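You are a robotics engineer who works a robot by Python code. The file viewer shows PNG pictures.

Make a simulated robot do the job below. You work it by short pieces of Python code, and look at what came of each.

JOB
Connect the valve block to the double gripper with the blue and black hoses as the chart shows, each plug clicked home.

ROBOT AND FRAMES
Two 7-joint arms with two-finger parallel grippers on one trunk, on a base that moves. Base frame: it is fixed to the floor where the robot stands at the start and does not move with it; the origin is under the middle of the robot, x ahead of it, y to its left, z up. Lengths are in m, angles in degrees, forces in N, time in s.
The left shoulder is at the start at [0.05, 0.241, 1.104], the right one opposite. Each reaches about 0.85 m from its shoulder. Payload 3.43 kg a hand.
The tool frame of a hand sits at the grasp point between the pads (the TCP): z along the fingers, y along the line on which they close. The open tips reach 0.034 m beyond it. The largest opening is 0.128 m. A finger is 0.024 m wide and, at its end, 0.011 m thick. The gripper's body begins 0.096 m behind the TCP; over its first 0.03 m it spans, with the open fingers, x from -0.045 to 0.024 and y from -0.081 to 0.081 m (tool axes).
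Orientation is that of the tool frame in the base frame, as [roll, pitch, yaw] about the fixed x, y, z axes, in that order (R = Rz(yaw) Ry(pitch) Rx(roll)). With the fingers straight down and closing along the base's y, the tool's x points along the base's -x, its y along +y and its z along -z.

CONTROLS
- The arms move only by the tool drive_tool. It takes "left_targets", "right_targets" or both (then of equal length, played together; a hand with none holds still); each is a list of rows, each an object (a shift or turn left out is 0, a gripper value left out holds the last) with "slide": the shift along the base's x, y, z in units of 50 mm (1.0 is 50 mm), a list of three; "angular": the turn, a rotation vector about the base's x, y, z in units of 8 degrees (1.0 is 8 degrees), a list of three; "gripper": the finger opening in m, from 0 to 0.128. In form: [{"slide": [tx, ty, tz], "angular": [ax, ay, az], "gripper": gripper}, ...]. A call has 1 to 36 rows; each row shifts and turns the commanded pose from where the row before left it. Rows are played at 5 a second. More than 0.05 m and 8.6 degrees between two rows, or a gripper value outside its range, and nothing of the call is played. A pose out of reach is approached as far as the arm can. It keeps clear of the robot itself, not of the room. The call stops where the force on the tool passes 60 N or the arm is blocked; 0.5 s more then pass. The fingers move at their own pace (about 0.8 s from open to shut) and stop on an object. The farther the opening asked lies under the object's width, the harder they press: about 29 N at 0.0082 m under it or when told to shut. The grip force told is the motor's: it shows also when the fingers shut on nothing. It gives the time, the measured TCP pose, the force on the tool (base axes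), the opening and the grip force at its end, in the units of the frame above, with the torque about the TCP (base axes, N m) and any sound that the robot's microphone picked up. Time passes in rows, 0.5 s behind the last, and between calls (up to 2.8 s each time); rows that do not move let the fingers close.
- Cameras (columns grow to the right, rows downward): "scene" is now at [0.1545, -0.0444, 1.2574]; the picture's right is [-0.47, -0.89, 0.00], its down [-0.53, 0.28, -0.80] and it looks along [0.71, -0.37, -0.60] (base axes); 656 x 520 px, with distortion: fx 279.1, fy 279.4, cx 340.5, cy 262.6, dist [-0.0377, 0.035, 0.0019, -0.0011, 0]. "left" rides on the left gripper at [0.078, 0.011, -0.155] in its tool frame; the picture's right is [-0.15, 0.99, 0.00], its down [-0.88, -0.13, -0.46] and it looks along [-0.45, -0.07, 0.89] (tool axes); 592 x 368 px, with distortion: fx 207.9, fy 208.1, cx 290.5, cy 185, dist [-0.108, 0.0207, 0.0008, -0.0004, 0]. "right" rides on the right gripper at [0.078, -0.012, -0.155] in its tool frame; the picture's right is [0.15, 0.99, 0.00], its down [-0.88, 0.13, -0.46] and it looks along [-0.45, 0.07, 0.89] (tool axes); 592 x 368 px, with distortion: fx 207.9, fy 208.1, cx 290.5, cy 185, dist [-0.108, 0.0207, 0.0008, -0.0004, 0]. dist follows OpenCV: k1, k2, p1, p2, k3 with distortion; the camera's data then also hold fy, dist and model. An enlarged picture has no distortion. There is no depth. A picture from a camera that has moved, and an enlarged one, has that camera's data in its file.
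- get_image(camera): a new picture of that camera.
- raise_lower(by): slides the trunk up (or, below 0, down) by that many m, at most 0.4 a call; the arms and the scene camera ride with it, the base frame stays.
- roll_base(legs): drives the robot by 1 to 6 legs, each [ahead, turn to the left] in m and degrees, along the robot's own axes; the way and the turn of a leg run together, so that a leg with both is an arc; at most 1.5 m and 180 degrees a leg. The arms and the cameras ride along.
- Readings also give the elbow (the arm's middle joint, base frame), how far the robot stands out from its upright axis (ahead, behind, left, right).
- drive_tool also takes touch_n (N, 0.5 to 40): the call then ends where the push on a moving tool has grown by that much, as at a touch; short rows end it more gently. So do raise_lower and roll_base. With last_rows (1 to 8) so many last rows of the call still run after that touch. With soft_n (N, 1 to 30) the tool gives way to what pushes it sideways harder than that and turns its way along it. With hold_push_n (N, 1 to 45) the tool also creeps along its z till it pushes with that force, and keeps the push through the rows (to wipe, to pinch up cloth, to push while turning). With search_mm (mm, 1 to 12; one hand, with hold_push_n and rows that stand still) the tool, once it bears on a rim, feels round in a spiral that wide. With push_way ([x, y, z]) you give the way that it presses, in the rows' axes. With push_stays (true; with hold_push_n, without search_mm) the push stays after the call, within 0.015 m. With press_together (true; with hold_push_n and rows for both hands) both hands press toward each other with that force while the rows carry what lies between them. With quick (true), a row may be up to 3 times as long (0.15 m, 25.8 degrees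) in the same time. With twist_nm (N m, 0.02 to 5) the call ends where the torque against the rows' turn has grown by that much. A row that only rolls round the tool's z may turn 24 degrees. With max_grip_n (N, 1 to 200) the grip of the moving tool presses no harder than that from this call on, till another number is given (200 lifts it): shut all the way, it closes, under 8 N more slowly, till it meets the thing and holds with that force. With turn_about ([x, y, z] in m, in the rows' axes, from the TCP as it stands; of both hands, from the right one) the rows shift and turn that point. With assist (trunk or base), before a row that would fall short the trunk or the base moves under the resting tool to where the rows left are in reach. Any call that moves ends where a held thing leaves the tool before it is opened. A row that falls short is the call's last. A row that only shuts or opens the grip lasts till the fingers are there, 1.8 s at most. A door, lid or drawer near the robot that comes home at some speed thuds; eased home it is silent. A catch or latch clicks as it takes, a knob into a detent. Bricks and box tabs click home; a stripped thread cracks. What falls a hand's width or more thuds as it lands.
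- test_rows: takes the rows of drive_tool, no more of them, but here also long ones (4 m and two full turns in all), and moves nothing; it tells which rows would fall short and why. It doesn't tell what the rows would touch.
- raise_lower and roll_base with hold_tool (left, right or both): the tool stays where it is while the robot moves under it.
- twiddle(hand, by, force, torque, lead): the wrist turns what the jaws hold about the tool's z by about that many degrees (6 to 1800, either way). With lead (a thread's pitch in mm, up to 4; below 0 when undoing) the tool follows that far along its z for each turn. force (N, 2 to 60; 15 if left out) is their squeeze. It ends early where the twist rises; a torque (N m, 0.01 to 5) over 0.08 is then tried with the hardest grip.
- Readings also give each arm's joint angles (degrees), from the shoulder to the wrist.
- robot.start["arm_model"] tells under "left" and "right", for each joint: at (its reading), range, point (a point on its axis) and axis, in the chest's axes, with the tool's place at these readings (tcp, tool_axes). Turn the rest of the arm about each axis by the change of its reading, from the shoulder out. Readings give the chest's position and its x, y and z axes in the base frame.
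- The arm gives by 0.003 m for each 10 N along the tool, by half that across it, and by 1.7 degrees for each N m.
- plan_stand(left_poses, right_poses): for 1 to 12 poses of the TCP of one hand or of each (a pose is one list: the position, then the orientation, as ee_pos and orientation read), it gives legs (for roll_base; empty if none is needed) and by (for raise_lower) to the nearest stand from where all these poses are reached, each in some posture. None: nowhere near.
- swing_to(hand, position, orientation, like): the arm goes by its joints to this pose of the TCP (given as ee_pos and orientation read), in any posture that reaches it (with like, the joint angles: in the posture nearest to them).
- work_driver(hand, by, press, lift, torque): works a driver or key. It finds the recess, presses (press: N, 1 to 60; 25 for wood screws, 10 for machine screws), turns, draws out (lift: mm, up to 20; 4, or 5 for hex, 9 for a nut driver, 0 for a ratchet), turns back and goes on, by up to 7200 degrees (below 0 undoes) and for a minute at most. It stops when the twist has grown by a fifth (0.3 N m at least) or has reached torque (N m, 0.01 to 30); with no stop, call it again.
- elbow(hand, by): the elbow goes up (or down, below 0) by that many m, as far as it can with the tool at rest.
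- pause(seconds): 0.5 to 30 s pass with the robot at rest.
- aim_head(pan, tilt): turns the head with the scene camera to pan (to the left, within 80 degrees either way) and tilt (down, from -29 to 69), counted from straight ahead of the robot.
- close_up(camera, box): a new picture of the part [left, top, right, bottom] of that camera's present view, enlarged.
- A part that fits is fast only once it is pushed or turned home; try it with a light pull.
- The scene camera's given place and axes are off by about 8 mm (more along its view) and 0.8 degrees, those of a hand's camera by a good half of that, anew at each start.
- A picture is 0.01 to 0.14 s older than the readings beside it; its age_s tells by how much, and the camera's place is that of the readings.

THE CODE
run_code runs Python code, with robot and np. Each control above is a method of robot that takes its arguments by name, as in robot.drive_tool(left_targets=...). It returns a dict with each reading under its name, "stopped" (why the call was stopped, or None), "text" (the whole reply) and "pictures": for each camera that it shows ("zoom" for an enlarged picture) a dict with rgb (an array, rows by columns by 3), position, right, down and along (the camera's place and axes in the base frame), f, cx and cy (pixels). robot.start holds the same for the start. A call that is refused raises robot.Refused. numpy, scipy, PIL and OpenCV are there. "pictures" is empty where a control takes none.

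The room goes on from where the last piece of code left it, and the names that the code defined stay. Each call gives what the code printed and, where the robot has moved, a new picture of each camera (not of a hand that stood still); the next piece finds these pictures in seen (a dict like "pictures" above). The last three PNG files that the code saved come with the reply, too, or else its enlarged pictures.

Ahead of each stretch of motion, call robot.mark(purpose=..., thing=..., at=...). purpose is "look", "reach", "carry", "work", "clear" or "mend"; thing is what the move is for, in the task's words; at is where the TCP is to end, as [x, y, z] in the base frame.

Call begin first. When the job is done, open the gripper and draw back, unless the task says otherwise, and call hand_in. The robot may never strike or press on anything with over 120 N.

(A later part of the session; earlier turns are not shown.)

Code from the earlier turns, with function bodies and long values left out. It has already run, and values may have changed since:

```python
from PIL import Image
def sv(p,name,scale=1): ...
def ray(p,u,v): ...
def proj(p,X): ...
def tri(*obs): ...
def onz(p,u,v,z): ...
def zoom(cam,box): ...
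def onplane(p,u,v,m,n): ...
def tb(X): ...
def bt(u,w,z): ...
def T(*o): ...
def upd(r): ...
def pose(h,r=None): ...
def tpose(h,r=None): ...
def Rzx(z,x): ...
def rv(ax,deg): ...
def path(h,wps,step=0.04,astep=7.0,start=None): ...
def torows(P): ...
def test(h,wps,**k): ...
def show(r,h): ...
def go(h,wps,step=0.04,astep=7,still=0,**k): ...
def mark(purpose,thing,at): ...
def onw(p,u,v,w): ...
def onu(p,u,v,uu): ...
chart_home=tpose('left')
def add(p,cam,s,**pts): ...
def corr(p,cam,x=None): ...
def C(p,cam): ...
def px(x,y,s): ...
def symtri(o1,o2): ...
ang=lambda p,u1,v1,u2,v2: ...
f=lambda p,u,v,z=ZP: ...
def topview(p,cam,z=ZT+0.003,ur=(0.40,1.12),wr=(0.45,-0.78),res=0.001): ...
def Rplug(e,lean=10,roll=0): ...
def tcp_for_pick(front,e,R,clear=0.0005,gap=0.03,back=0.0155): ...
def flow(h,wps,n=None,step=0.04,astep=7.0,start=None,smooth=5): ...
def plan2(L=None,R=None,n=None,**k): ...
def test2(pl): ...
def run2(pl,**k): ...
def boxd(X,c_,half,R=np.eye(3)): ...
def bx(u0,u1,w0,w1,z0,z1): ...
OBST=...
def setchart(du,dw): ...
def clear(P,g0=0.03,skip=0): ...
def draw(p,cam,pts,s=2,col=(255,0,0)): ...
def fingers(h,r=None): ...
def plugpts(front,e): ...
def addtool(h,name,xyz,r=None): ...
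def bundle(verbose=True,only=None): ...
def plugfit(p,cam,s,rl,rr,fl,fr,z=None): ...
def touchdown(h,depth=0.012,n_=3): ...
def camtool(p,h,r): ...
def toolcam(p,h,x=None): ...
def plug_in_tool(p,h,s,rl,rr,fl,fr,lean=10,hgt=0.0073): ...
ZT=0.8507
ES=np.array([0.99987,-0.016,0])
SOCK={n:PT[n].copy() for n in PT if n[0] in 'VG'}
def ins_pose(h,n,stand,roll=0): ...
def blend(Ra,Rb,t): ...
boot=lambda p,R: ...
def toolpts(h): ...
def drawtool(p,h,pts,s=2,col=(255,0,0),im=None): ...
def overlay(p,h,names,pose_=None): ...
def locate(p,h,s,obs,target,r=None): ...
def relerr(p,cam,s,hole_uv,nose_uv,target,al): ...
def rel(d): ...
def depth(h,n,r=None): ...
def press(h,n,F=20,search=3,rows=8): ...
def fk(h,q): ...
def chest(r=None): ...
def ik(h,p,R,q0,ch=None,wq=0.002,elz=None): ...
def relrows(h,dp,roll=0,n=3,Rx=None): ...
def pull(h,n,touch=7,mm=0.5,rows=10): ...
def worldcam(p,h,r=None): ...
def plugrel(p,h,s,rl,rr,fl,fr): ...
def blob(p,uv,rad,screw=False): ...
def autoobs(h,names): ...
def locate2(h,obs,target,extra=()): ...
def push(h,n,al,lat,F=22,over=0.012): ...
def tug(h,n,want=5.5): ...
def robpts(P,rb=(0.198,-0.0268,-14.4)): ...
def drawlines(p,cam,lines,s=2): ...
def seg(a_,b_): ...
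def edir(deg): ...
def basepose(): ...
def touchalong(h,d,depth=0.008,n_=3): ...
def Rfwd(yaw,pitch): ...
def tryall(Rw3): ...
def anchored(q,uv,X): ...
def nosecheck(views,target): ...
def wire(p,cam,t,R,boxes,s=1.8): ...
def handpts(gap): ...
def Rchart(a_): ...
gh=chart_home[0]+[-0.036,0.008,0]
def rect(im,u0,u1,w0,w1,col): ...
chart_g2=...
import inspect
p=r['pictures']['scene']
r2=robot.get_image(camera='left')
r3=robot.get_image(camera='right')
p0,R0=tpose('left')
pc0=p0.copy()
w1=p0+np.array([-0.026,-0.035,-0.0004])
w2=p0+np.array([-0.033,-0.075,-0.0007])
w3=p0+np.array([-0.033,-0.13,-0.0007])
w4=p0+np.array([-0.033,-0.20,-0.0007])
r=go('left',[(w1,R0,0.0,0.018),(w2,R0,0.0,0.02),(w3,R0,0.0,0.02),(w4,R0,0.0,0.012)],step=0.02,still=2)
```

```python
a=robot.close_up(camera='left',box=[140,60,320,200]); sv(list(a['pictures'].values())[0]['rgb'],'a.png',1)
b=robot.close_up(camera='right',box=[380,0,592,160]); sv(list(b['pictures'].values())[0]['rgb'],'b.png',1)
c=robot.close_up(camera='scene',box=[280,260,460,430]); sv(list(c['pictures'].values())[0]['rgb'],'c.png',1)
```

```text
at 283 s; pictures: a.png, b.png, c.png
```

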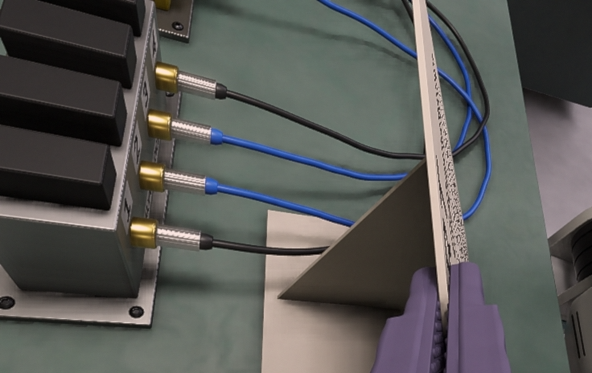

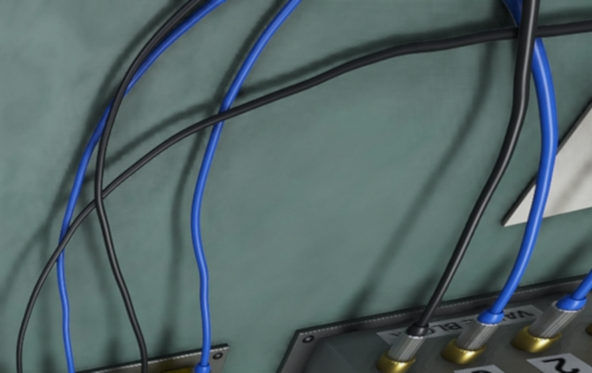

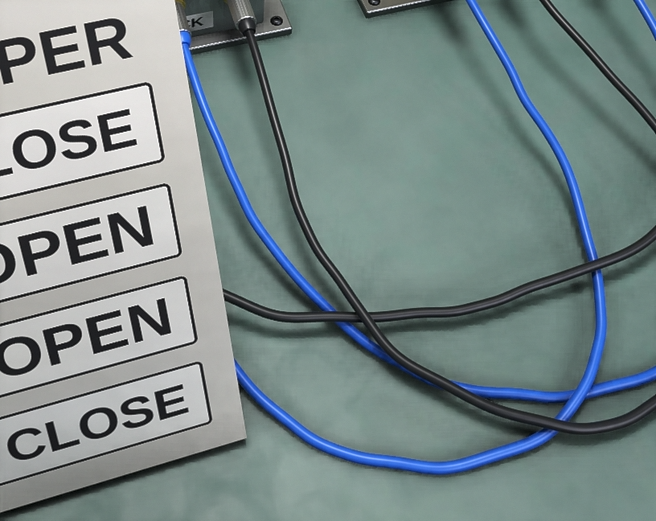

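```python
w5=pc0+np.array([-0.033,-0.30,-0.0007])
r=go('left',[(w5,R0,0.0,0.01)],step=0.01,still=3)
print(tpose('left')[0])
a=robot.close_up(camera='left',box=[130,40,340,210]); sv(list(a['pictures'].values())[0]['rgb'],'a.png',1.5)
b=robot.close_up(camera='right',box=[330,0,592,220]); sv(list(b['pictures'].values())[0]['rgb'],'b.png',1.5)
c=robot.close_up(camera='scene',box=[340,220,560,440]); sv(list(c['pictures'].values())[0]['rgb'],'c.png',1.5)
print([l for l in r['text'].split('\n') if 'left_mean' in l or 'left_moment' in l or 'sound' in l])
```

```text
left tcp [ 0.69   -0.0125  1.1103] z [-0.347 -0.726 -0.594] x [ 0.362 -0.687  0.629] F [-0.4  1.1 -3.4] M [ 0.29 -0.06 -0.08] gap 0.0025 grip 29.1 q [104.8, 42.8, -106.0, 93.0, -26.5, 67.2, -42.0] elbow [0.563 0.37  1.279] stopped None
   > left joints allow a turn about the tool's z of: [150.0, -240.0]
   > stops so far: 1
[ 0.69   -0.0125  1.1103]
['left_mean force: [-0.06, 1.35, -2.87]', 'left_moment: [0.27, -0.13, -0.08]']
at 286 s; pictures: scene, left, a.png, b.png, c.png
```

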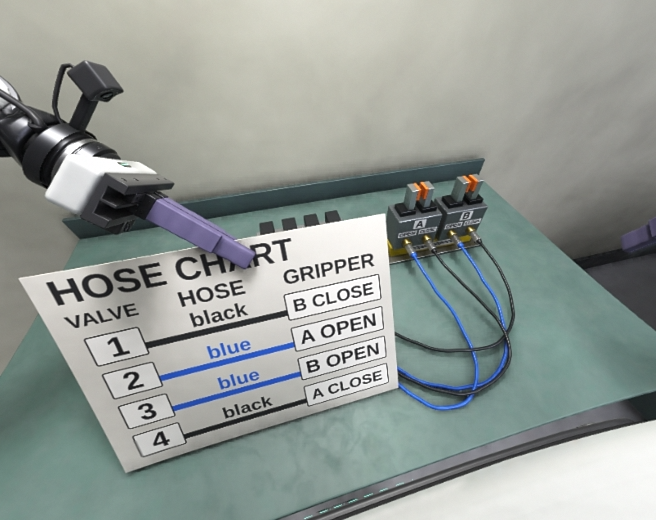

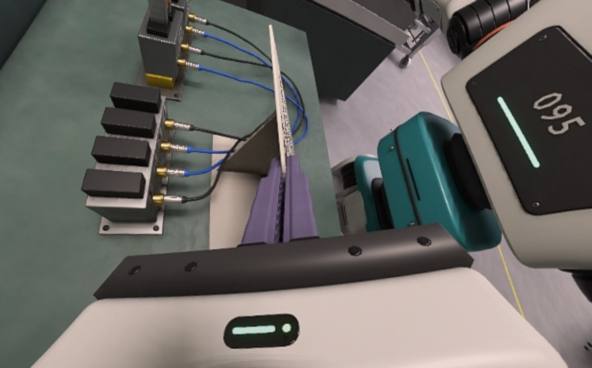

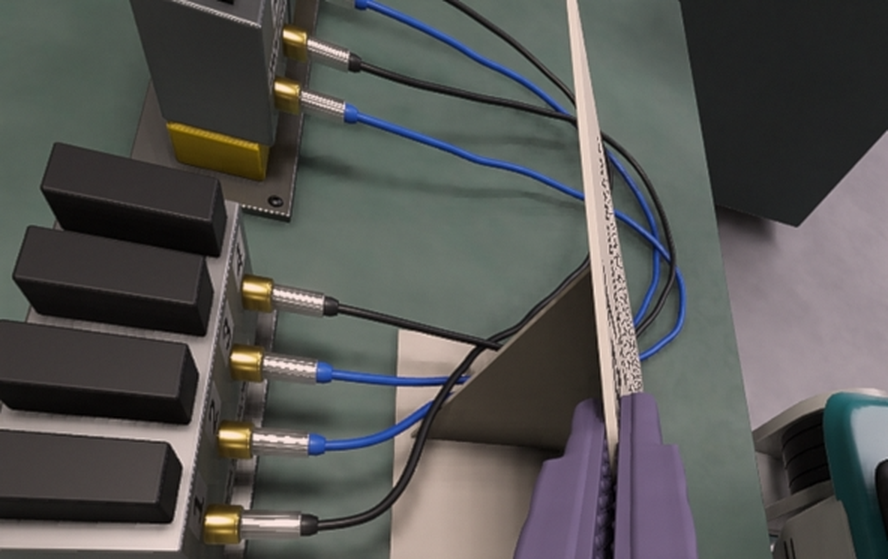

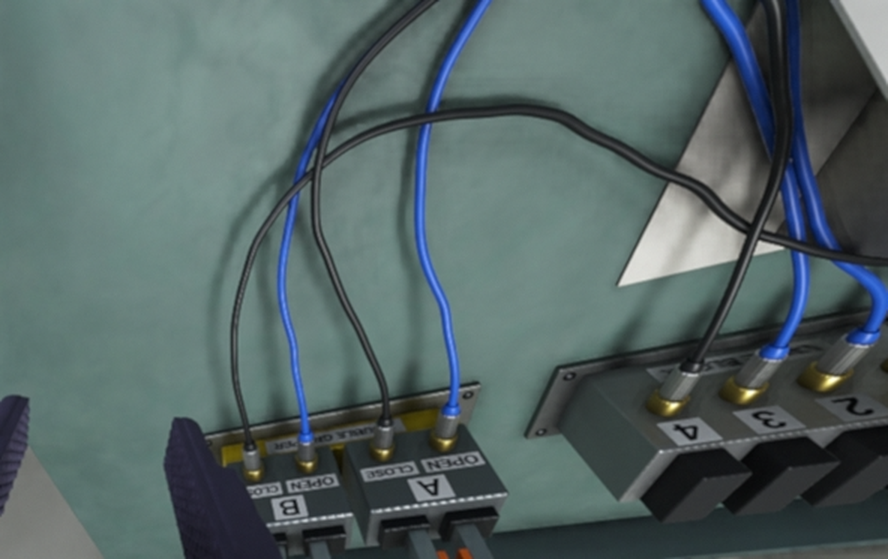

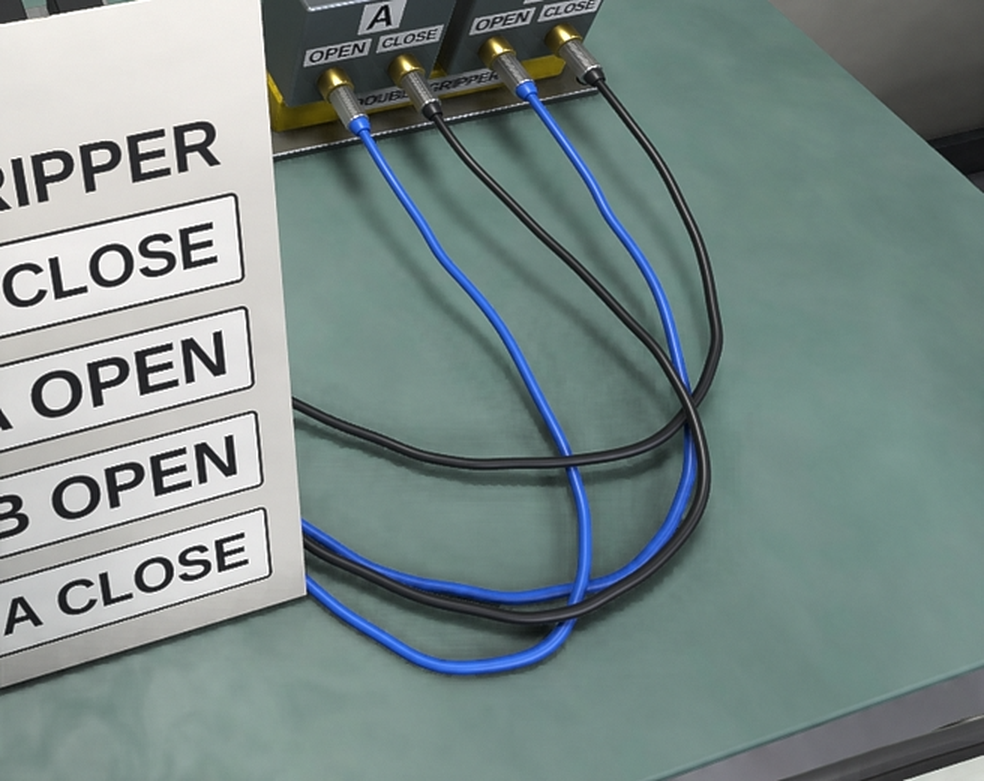

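```python
w6=pc0+np.array([-0.033,-0.35,0.0003])
r=go('left',[(w6,R0,0.0,0.01)],step=0.01,still=4)
print(tpose('left')[0])
a=robot.close_up(camera='left',box=[130,40,340,260]); sv(list(a['pictures'].values())[0]['rgb'],'a.png',1.8)
b=robot.close_up(camera='right',box=[330,0,592,220]); sv(list(b['pictures'].values())[0]['rgb'],'b.png',1.5)
c=robot.close_up(camera='scene',box=[360,220,580,440]); sv(list(c['pictures'].values())[0]['rgb'],'c.png',1.5)
print([l for l in r['text'].split('\n') if 'left_mean' in l or 'left_moment' in l or 'sound' in l])
```

```text
left tcp [ 0.6911 -0.0601  1.1156] z [-0.341 -0.726 -0.597] x [ 0.364 -0.688  0.628] F [-1.1  2.2 -2.7] M [ 0.53  0.03 -0.13] gap 0.0025 grip 28.8 q [104.2, 35.8, -104.6, 91.4, -26.8, 63.0, -38.2] elbow [0.581 0.343 1.283] stopped None
   > left joints allow a turn about the tool's z of: [150.0, -240.0]
   > stops so far: 1
[ 0.6911 -0.0601  1.1156]
['left_mean force: [-0.63, 2.41, -3.1]', 'left_moment: [0.52, -0.1, -0.13]']
at 288 s; pictures: scene, left, a.png, b.png, c.png
```

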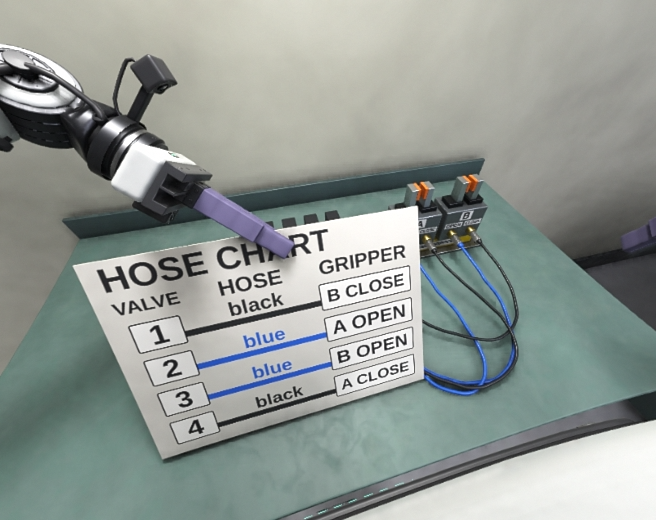

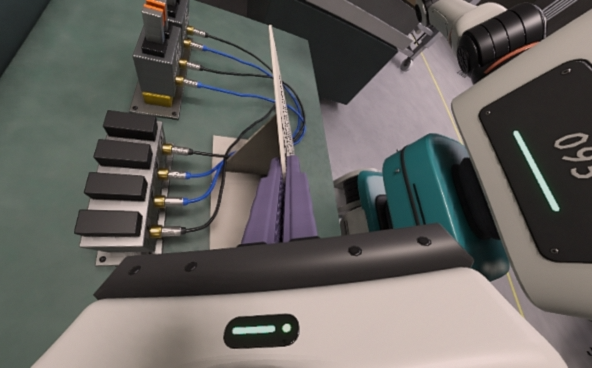

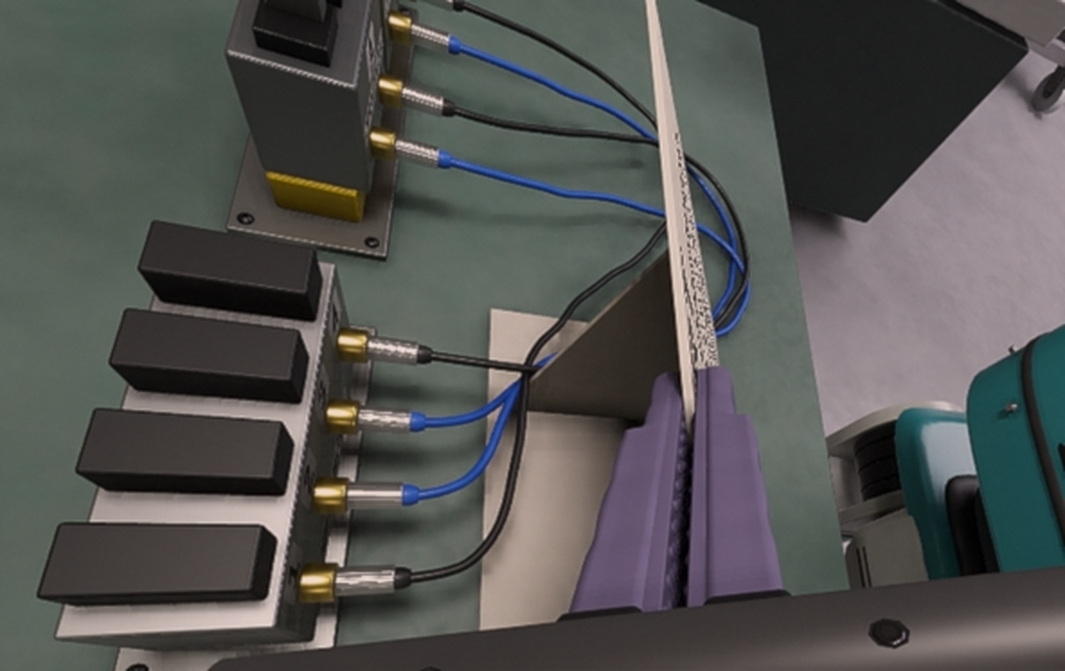

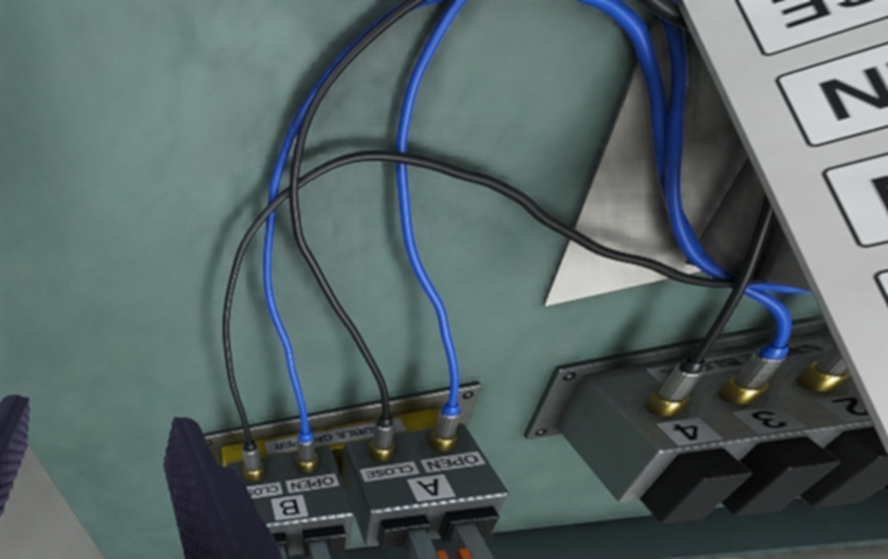

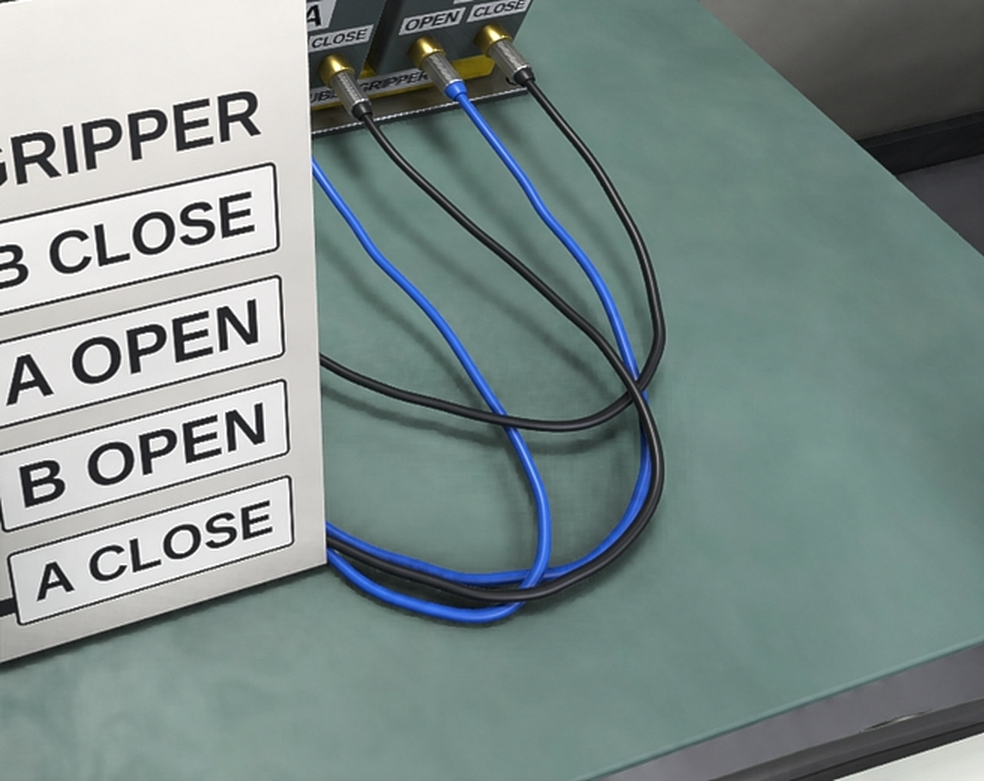

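```python
rows=[rel(np.array([-0.0003,-0.01,-0.0004])) for i in range(4)]+[rel(np.zeros(3))]*3
print(rows[0])
r=robot.drive_tool(left_targets=rows,touch_n=4); upd(r)
print(r['stopped'],tpose('left'))
print([l for l in r['text'].split('\n') if 'left_mean' in l or 'left_moment' in l or 'sound' in l or 'left_contact' in l])
a=robot.close_up(camera='left',box=[70,40,340,280]); sv(list(a['pictures'].values())[0]['rgb'],'a.png',1.8)
b=robot.close_up(camera='right',box=[330,0,592,220]); sv(list(b['pictures'].values())[0]['rgb'],'b.png',1.5)
c=robot.close_up(camera='scene',box=[380,220,600,440]); sv(list(c['pictures'].values())[0]['rgb'],'c.png',1.5)
```

```text
{'slide': [-0.05554947639974274, -0.19222449290273705, -0.008]}
None (array([ 0.6885, -0.1013,  1.1149]), array([[ 0.3652, -0.8657, -0.3424],
       [-0.6897, -0.0045, -0.7241],
       [ 0.6252,  0.5006, -0.5987]]))
['left_contact_force: [0.0, 1.7, -2.8]', 'left_mean force: [-0.35, 2.38, -3.1]', 'left_moment: [0.58, -0.04, -0.07]']
at 291 s; pictures: scene, left, a.png, b.png, c.png
```

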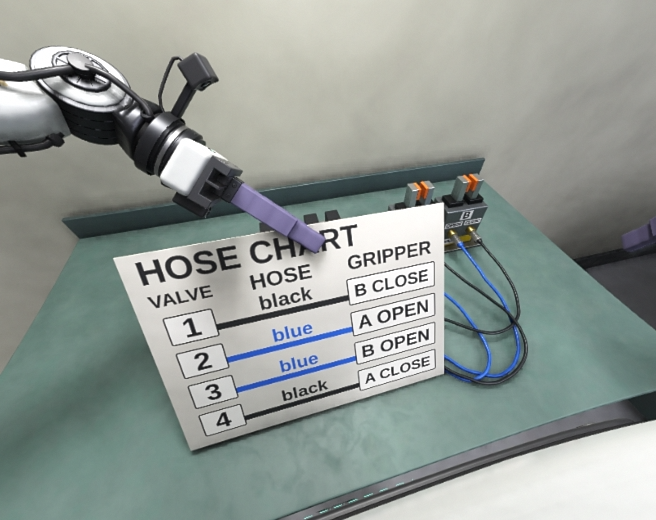

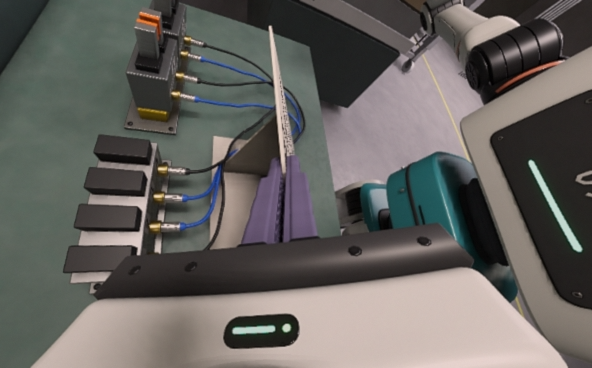

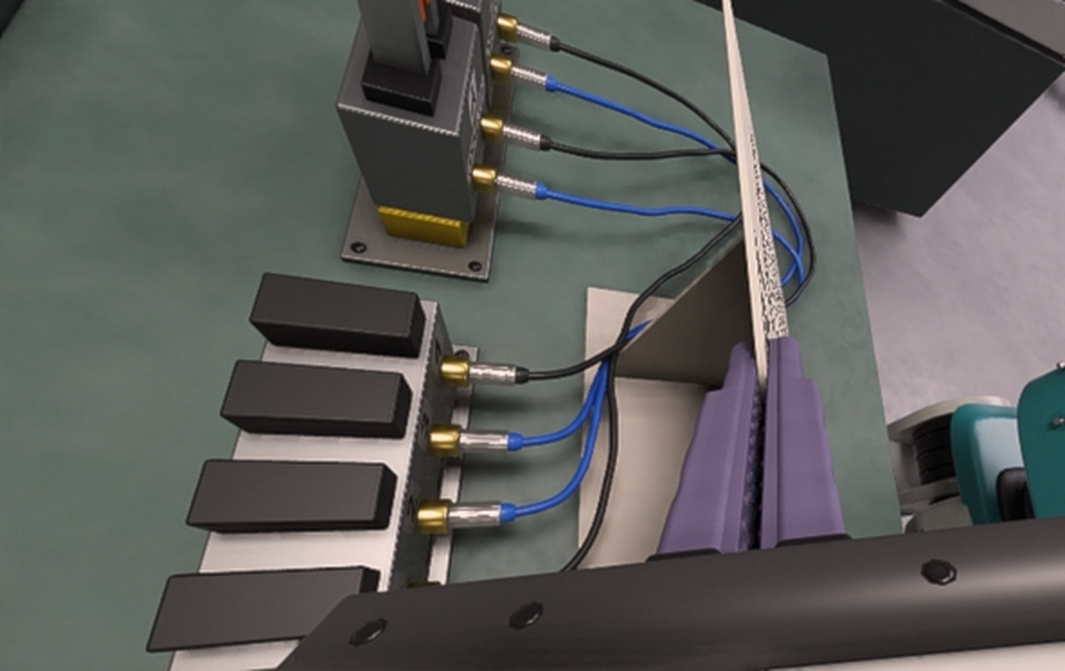

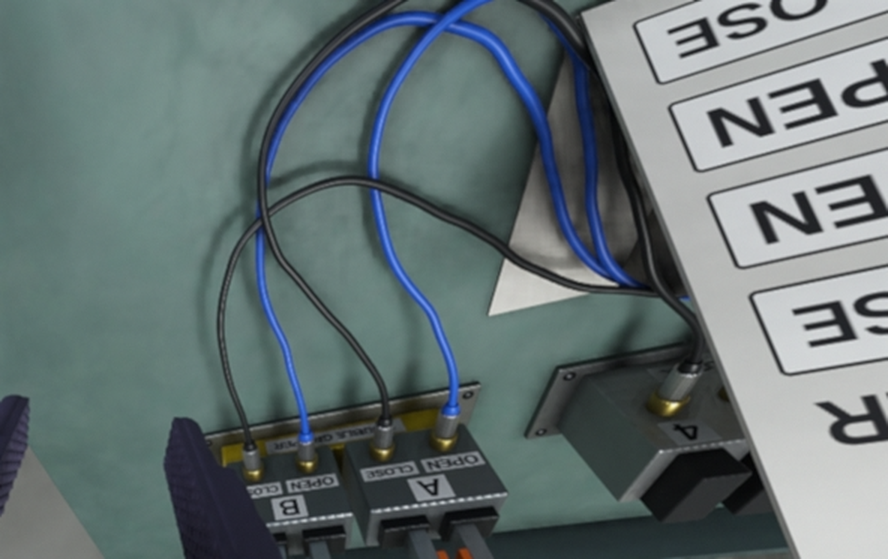

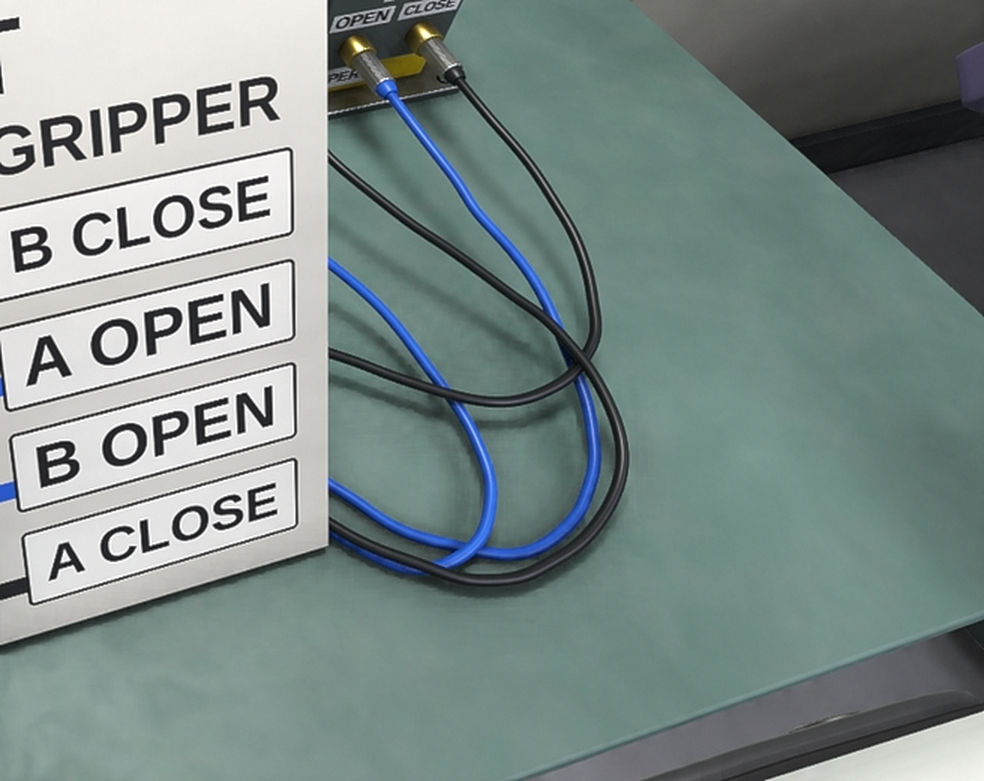

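```python
rows=[rel(np.array([0.0008,0.0008,-0.002])) for i in range(3)]+[rel(np.array([0,0,-0.001])) for i in range(3)]
r=robot.drive_tool(left_targets=rows,touch_n=3.5); upd(r)
print(r['stopped'],tpose('left'))
print([l for l in r['text'].split('\n') if 'left_mean' in l or 'left_moment' in l or 'sound' in l or 'left_contact' in l])
r=robot.pause(seconds=0.5)
print([l for l in r['text'].split('\n') if 'left_mean' in l or 'left_moment' in l or 'sound' in l or 'left_contact' in l])
a=robot.close_up(camera='scene',box=[160,400,240,470]); sv(list(a['pictures'].values())[0]['rgb'],'a.png',1)
c=robot.close_up(camera='scene',box=[405,340,485,410]); sv(list(c['pictures'].values())[0]['rgb'],'c.png',1)
za=list(a['pictures'].values())[0]; zc=list(c['pictures'].values())[0]
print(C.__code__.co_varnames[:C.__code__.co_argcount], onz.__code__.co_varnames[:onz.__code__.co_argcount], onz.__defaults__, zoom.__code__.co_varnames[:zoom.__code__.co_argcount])
```

```text
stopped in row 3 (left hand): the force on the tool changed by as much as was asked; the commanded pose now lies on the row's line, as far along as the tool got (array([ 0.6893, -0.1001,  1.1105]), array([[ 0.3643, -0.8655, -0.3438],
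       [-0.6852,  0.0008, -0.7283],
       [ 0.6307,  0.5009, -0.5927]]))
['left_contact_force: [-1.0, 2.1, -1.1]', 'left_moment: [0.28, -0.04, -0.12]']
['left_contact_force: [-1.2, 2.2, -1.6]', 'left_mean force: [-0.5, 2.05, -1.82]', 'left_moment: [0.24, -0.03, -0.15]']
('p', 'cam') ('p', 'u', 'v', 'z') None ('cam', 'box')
at 292 s; pictures: scene, a.png, c.png
```

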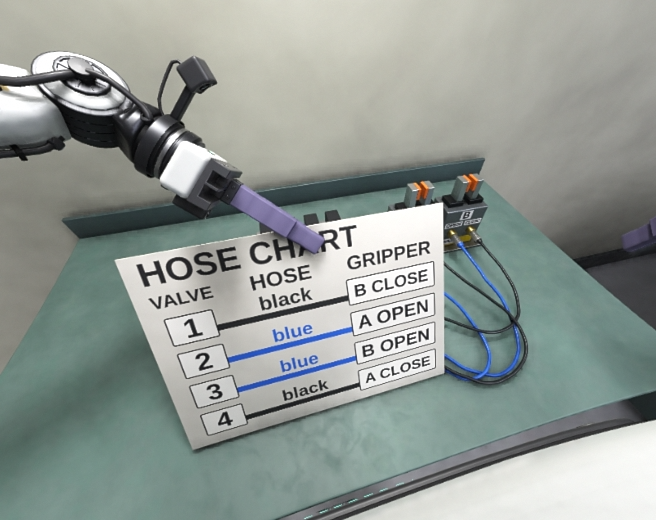

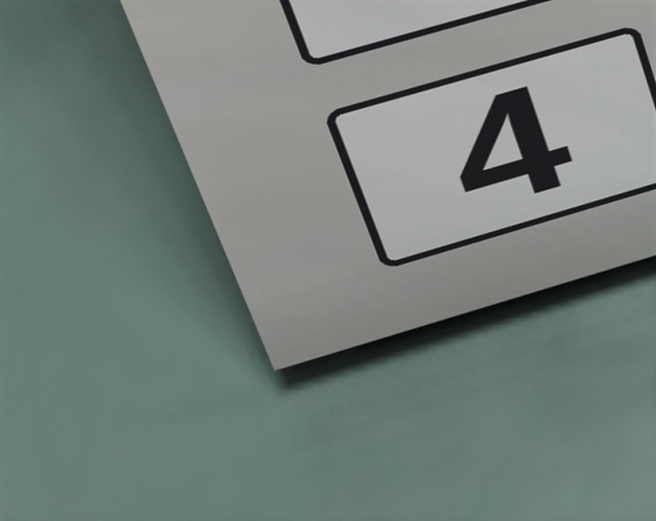

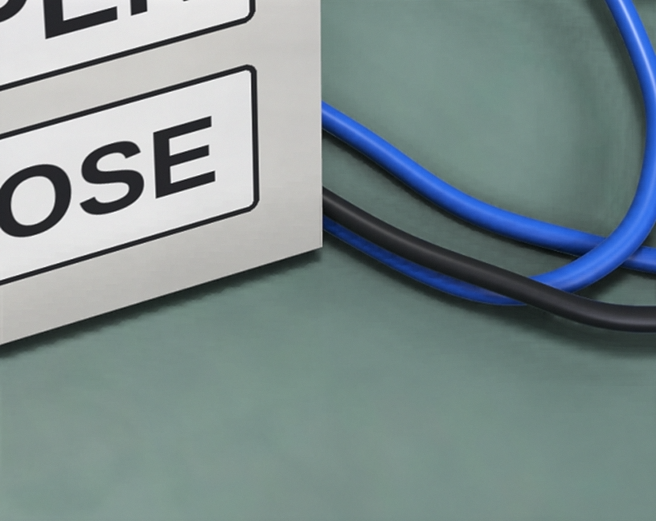

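```python
rows=[rel(np.array([0.0004,0.0008,-0.0012])) for i in range(2)]+[rel(np.zeros(3))]*3
r=robot.drive_tool(left_targets=rows); upd(r)
print(r['stopped'],tpose('left'))
print([l for l in r['text'].split('\n') if 'left_mean' in l or 'left_moment' in l or 'sound' in l or 'left_contact' in l])
a=robot.close_up(camera='scene',box=[160,400,240,470]); sv(list(a['pictures'].values())[0]['rgb'],'a.png',1)
c=robot.close_up(camera='scene',box=[405,340,485,410]); sv(list(c['pictures'].values())[0]['rgb'],'c.png',1)
za=list(a['pictures'].values())[0]; zc=list(c['pictures'].values())[0]
for zz,uv in ((za,(275,371)),(zc,(322,247))):
    try:
        q=onz(C(zz,'scene'),uv[0],uv[1],ZT+0.002); print(q, bt(q) if callable(bt) else '', tb(q))
    except Exception as e: print('err',e)
print(cBL,cBR)
```

```text
None (array([ 0.6907, -0.0981,  1.1097]), array([[ 0.3634, -0.8647, -0.3466],
       [-0.6807,  0.0075, -0.7326],
       [ 0.6361,  0.5022, -0.5859]]))
['left_contact_force: [-1.7, 2.6, 0.9]', 'left_mean force: [-1.27, 3.0, 0.71]', 'left_moment: [0.16, 0.11, -0.23]']
err bt() missing 2 required positional arguments: 'w' and 'z'
err bt() missing 2 required positional arguments: 'w' and 'z'
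Traceback (most recent call last):
  File "code119", line 12, in <module>
    print(cBL,cBR)
          ^^^
NameError: name 'cBL' is not defined
at 293 s; pictures: scene, a.png, c.png
```

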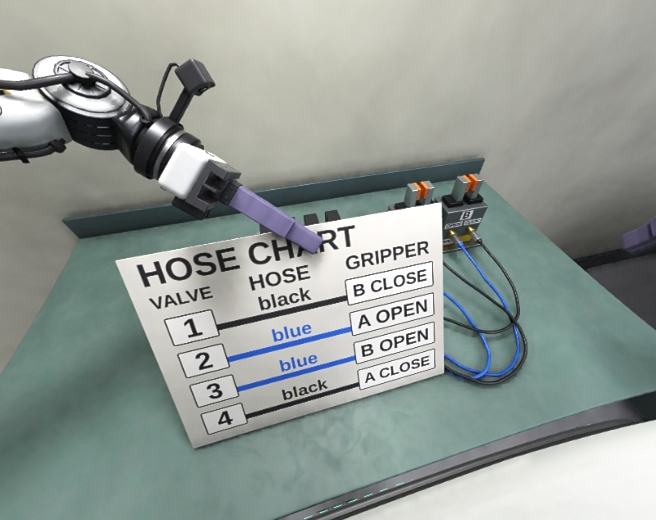

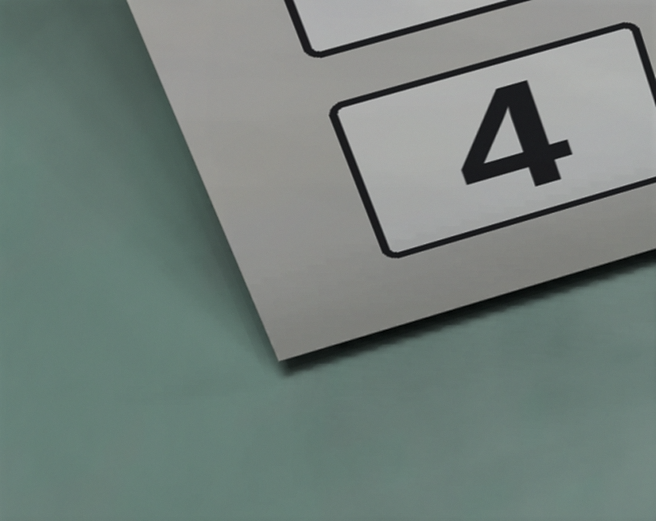

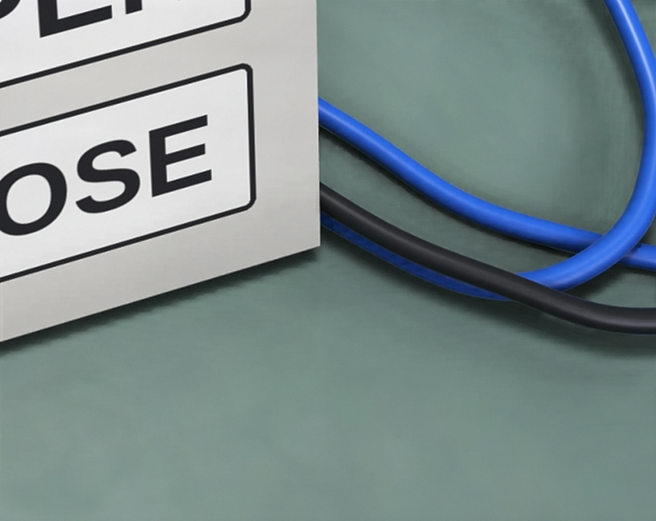

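```python
for zz,uv in ((za,(279,361)),(zc,(320,246))):
    q=onz(C(zz,'scene'),uv[0],uv[1],ZT+0.002); print(q, tb(q))
pr,Rr=tpose('left')
mark('clear','chart',np.array([0.55,0.15,1.2]))
rows=[dict(slide=[0,0,0],gripper=0.045)]+[rel(np.zeros(3))]*3
r=robot.drive_tool(left_targets=rows); upd(r)
print(r['stopped'],tpose('left')[0])
print([l for l in r['text'].split('\n') if 'left_mean' in l or 'left_moment' in l or 'sound' in l or 'left_contact' in l or 'left_finger' in l])
a=robot.close_up(camera='scene',box=[160,400,240,470]); sv(list(a['pictures'].values())[0]['rgb'],'a.png',1)
c=robot.close_up(camera='scene',box=[405,340,485,410]); sv(list(c['pictures'].values())[0]['rgb'],'c.png',1)
za=list(a['pictures'].values())[0]; zc=list(c['pictures'].values())[0]
```

```text
[ 0.5562 -0.0262  0.8527] [0.5452 0.1129 0.8527]
[ 0.4462 -0.4333  0.8527] [ 0.5399 -0.3087  0.8527]
None [ 0.6909 -0.0985  1.11  ]
['left_contact_force: [0.2, 0.2, -0.5]', 'left_mean force: [-0.38, 0.53, -0.08]', 'left_moment: [0.02, 0.02, 0.01]', 'left_finger_gap: 0.0453']
at 296 s; pictures: scene, left, a.png, c.png
```

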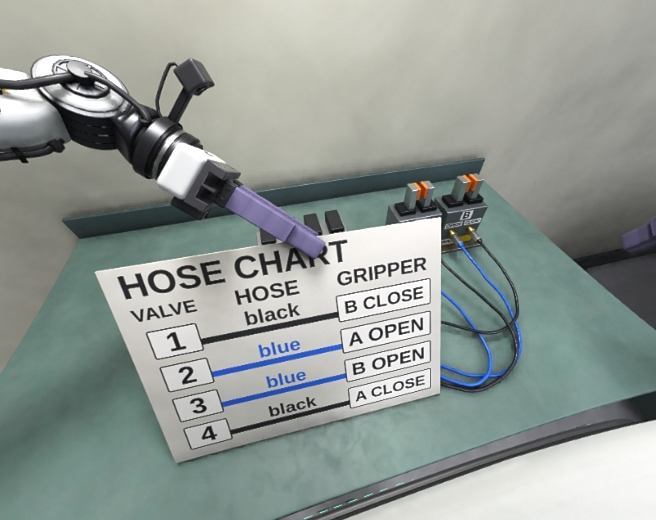

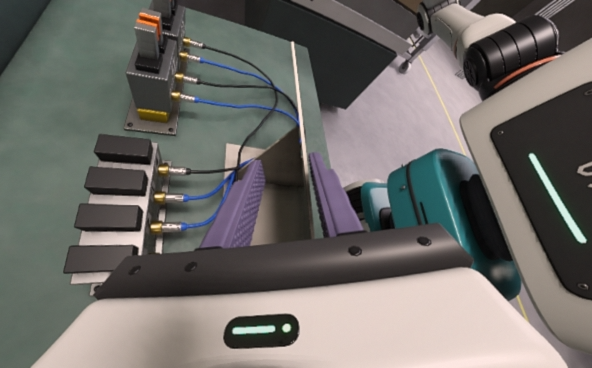

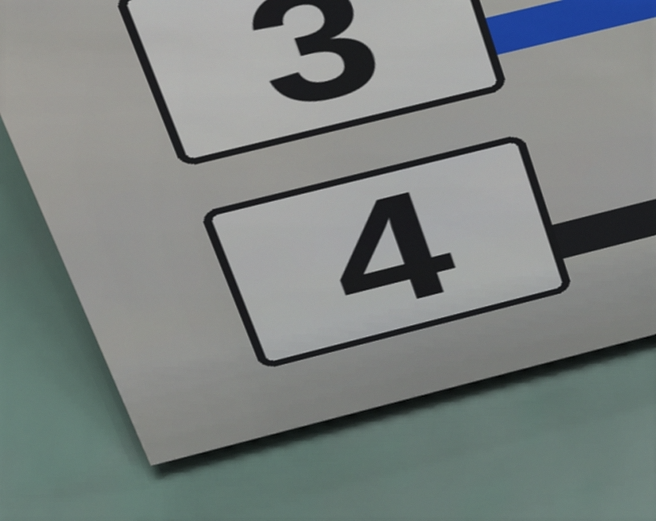

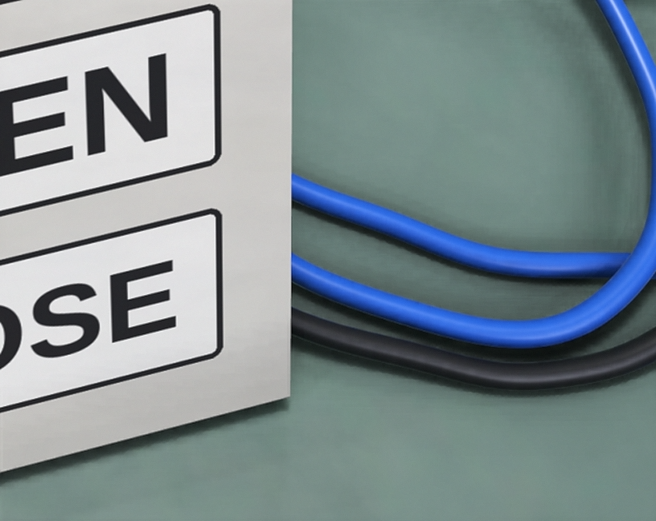

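```python
for zz,uv in ((za,(151,465)),(zc,(290,397))):
    q=onz(C(zz,'scene'),uv[0],uv[1],ZT+0.002); print(tb(q))
a=robot.close_up(camera='left',box=[130,20,380,260]); sv(list(a['pictures'].values())[0]['rgb'],'a.png',1.8)
b=robot.close_up(camera='right',box=[300,0,592,220]); sv(list(b['pictures'].values())[0]['rgb'],'b.png',1.8)
zl=list(a['pictures'].values())[0]; zr=list(b['pictures'].values())[0]
c=robot.close_up(camera='left',box=[285,130,345,200]); sv(list(c['pictures'].values())[0]['rgb'],'c.png',1)
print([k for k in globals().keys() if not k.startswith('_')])
```

```text
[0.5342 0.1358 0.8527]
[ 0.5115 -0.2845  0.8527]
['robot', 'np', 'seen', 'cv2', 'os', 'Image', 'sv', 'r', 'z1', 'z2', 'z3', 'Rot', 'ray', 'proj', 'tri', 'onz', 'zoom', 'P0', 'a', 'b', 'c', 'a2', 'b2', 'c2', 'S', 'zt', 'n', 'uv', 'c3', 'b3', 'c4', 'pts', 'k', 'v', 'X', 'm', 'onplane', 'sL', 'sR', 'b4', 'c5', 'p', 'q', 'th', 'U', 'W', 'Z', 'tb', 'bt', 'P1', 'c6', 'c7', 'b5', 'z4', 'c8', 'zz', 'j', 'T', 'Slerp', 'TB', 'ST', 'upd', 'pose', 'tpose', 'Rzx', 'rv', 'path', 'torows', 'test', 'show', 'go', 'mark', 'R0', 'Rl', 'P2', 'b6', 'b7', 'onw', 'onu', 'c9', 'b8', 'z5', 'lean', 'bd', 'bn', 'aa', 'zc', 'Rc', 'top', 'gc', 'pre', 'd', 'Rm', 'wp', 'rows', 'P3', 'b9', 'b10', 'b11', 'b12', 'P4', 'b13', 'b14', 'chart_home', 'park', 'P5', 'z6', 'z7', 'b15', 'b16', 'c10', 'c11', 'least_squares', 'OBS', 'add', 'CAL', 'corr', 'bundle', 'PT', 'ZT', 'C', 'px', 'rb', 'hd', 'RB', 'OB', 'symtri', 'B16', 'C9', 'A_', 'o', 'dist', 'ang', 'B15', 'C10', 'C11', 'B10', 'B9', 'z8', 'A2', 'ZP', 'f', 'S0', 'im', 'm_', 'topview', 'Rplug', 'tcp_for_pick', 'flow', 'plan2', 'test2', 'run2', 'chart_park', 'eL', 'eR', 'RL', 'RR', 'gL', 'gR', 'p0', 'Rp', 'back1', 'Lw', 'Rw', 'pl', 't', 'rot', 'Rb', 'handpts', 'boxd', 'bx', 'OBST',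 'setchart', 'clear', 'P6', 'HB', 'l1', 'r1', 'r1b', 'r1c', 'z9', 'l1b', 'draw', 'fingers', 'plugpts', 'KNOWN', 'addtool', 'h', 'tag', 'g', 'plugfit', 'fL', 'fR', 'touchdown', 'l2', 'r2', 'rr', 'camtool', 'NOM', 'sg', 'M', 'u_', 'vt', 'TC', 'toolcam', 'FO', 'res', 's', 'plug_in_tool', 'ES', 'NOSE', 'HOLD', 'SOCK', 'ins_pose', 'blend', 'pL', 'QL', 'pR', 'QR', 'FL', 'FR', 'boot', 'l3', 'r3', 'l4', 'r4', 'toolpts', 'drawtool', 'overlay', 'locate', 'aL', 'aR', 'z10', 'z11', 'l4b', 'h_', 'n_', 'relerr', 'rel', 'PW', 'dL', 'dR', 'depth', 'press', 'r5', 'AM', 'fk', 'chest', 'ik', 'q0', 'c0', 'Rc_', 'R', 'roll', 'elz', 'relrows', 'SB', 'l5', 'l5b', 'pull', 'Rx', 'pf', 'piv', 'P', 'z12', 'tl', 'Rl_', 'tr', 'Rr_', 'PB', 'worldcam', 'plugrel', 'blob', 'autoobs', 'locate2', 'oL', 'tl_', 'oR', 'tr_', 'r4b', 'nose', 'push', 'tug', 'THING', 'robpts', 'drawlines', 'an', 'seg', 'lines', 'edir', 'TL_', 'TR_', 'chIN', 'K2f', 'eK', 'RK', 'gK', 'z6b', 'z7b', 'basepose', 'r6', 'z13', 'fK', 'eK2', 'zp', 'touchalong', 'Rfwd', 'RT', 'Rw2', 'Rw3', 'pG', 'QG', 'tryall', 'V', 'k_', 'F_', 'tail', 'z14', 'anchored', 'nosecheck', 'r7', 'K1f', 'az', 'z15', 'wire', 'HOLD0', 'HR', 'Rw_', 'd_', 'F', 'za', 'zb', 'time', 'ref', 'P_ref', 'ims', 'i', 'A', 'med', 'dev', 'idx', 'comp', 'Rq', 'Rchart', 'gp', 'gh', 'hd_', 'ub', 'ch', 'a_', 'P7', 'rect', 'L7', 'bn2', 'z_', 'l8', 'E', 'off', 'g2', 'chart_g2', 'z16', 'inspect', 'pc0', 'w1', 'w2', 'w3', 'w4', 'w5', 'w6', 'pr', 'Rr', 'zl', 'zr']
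at 296 s; pictures: a.png, b.png, c.png
```

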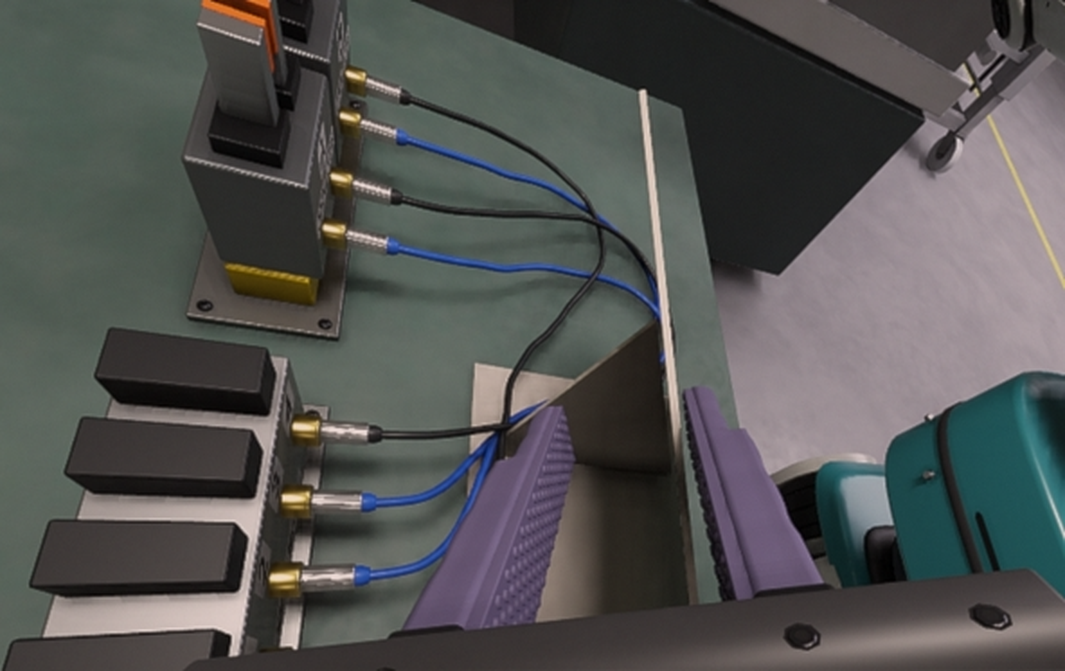

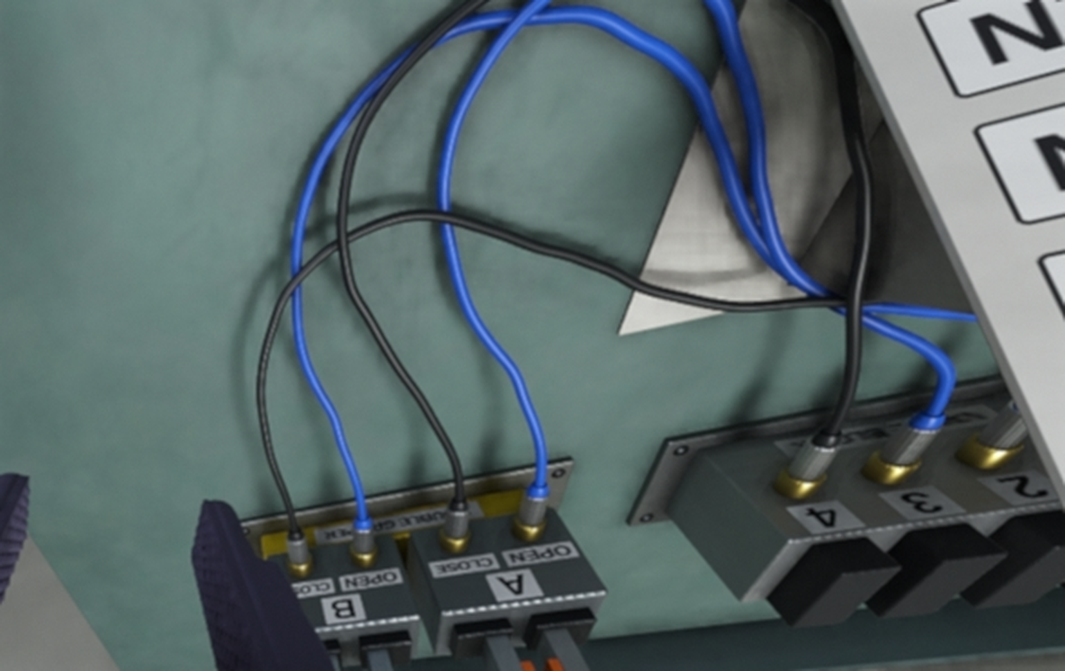

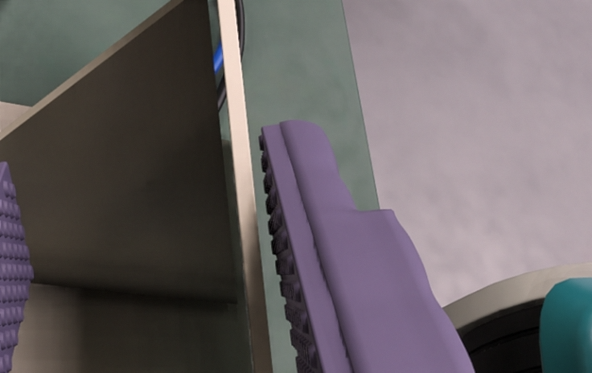

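```python
import time
print(SOCK); print(ES); print(boot if not callable(boot) else 'bootfn')
ZL=C(zl,'left'); ZR=C(zr,'right')
def tz(Zc,x,y,z): return tb(onz(Zc,x/1.8,y/1.8,z))
print('foot rear right (left cam)',tz(ZL,474,363,ZT+0.003))
print('foot rear right (right cam)',tz(ZR,620,334,ZT+0.003))
print('gusset base near board',tz(ZL,668,472,ZT+0.003), 'mid', tz(ZL,575,465,ZT+0.003))
print('gusset base right cam',tz(ZR,800,250,ZT+0.003),tz(ZR,850,178,ZT+0.003))
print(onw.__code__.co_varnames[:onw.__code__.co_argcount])
for nm in ('a',):
    pass
print(OBST.keys() if isinstance(OBST,dict) else OBST)
try:
    import mujoco; print(mujoco.__version__)
except Exception as e: print(e)
try:
    import numba; print('numba')
except Exception as e: print(e)
im=np.array(Image.open('scene_now.png')); print(im.shape)
```

```text
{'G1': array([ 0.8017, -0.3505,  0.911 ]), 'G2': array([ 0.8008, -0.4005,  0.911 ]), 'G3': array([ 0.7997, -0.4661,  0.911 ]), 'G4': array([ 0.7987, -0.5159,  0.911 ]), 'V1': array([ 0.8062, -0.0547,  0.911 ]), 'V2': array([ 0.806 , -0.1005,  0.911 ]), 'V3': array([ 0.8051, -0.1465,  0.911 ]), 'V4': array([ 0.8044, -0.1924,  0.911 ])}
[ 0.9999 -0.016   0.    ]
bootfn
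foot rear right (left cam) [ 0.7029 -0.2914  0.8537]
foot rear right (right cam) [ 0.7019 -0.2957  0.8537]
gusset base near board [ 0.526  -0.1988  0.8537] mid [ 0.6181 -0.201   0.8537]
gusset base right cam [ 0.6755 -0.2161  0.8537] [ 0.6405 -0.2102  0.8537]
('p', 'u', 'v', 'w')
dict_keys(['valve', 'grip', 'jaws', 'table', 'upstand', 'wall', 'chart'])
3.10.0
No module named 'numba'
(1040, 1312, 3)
at 296 s; pictures: none, as the robot has not moved
```

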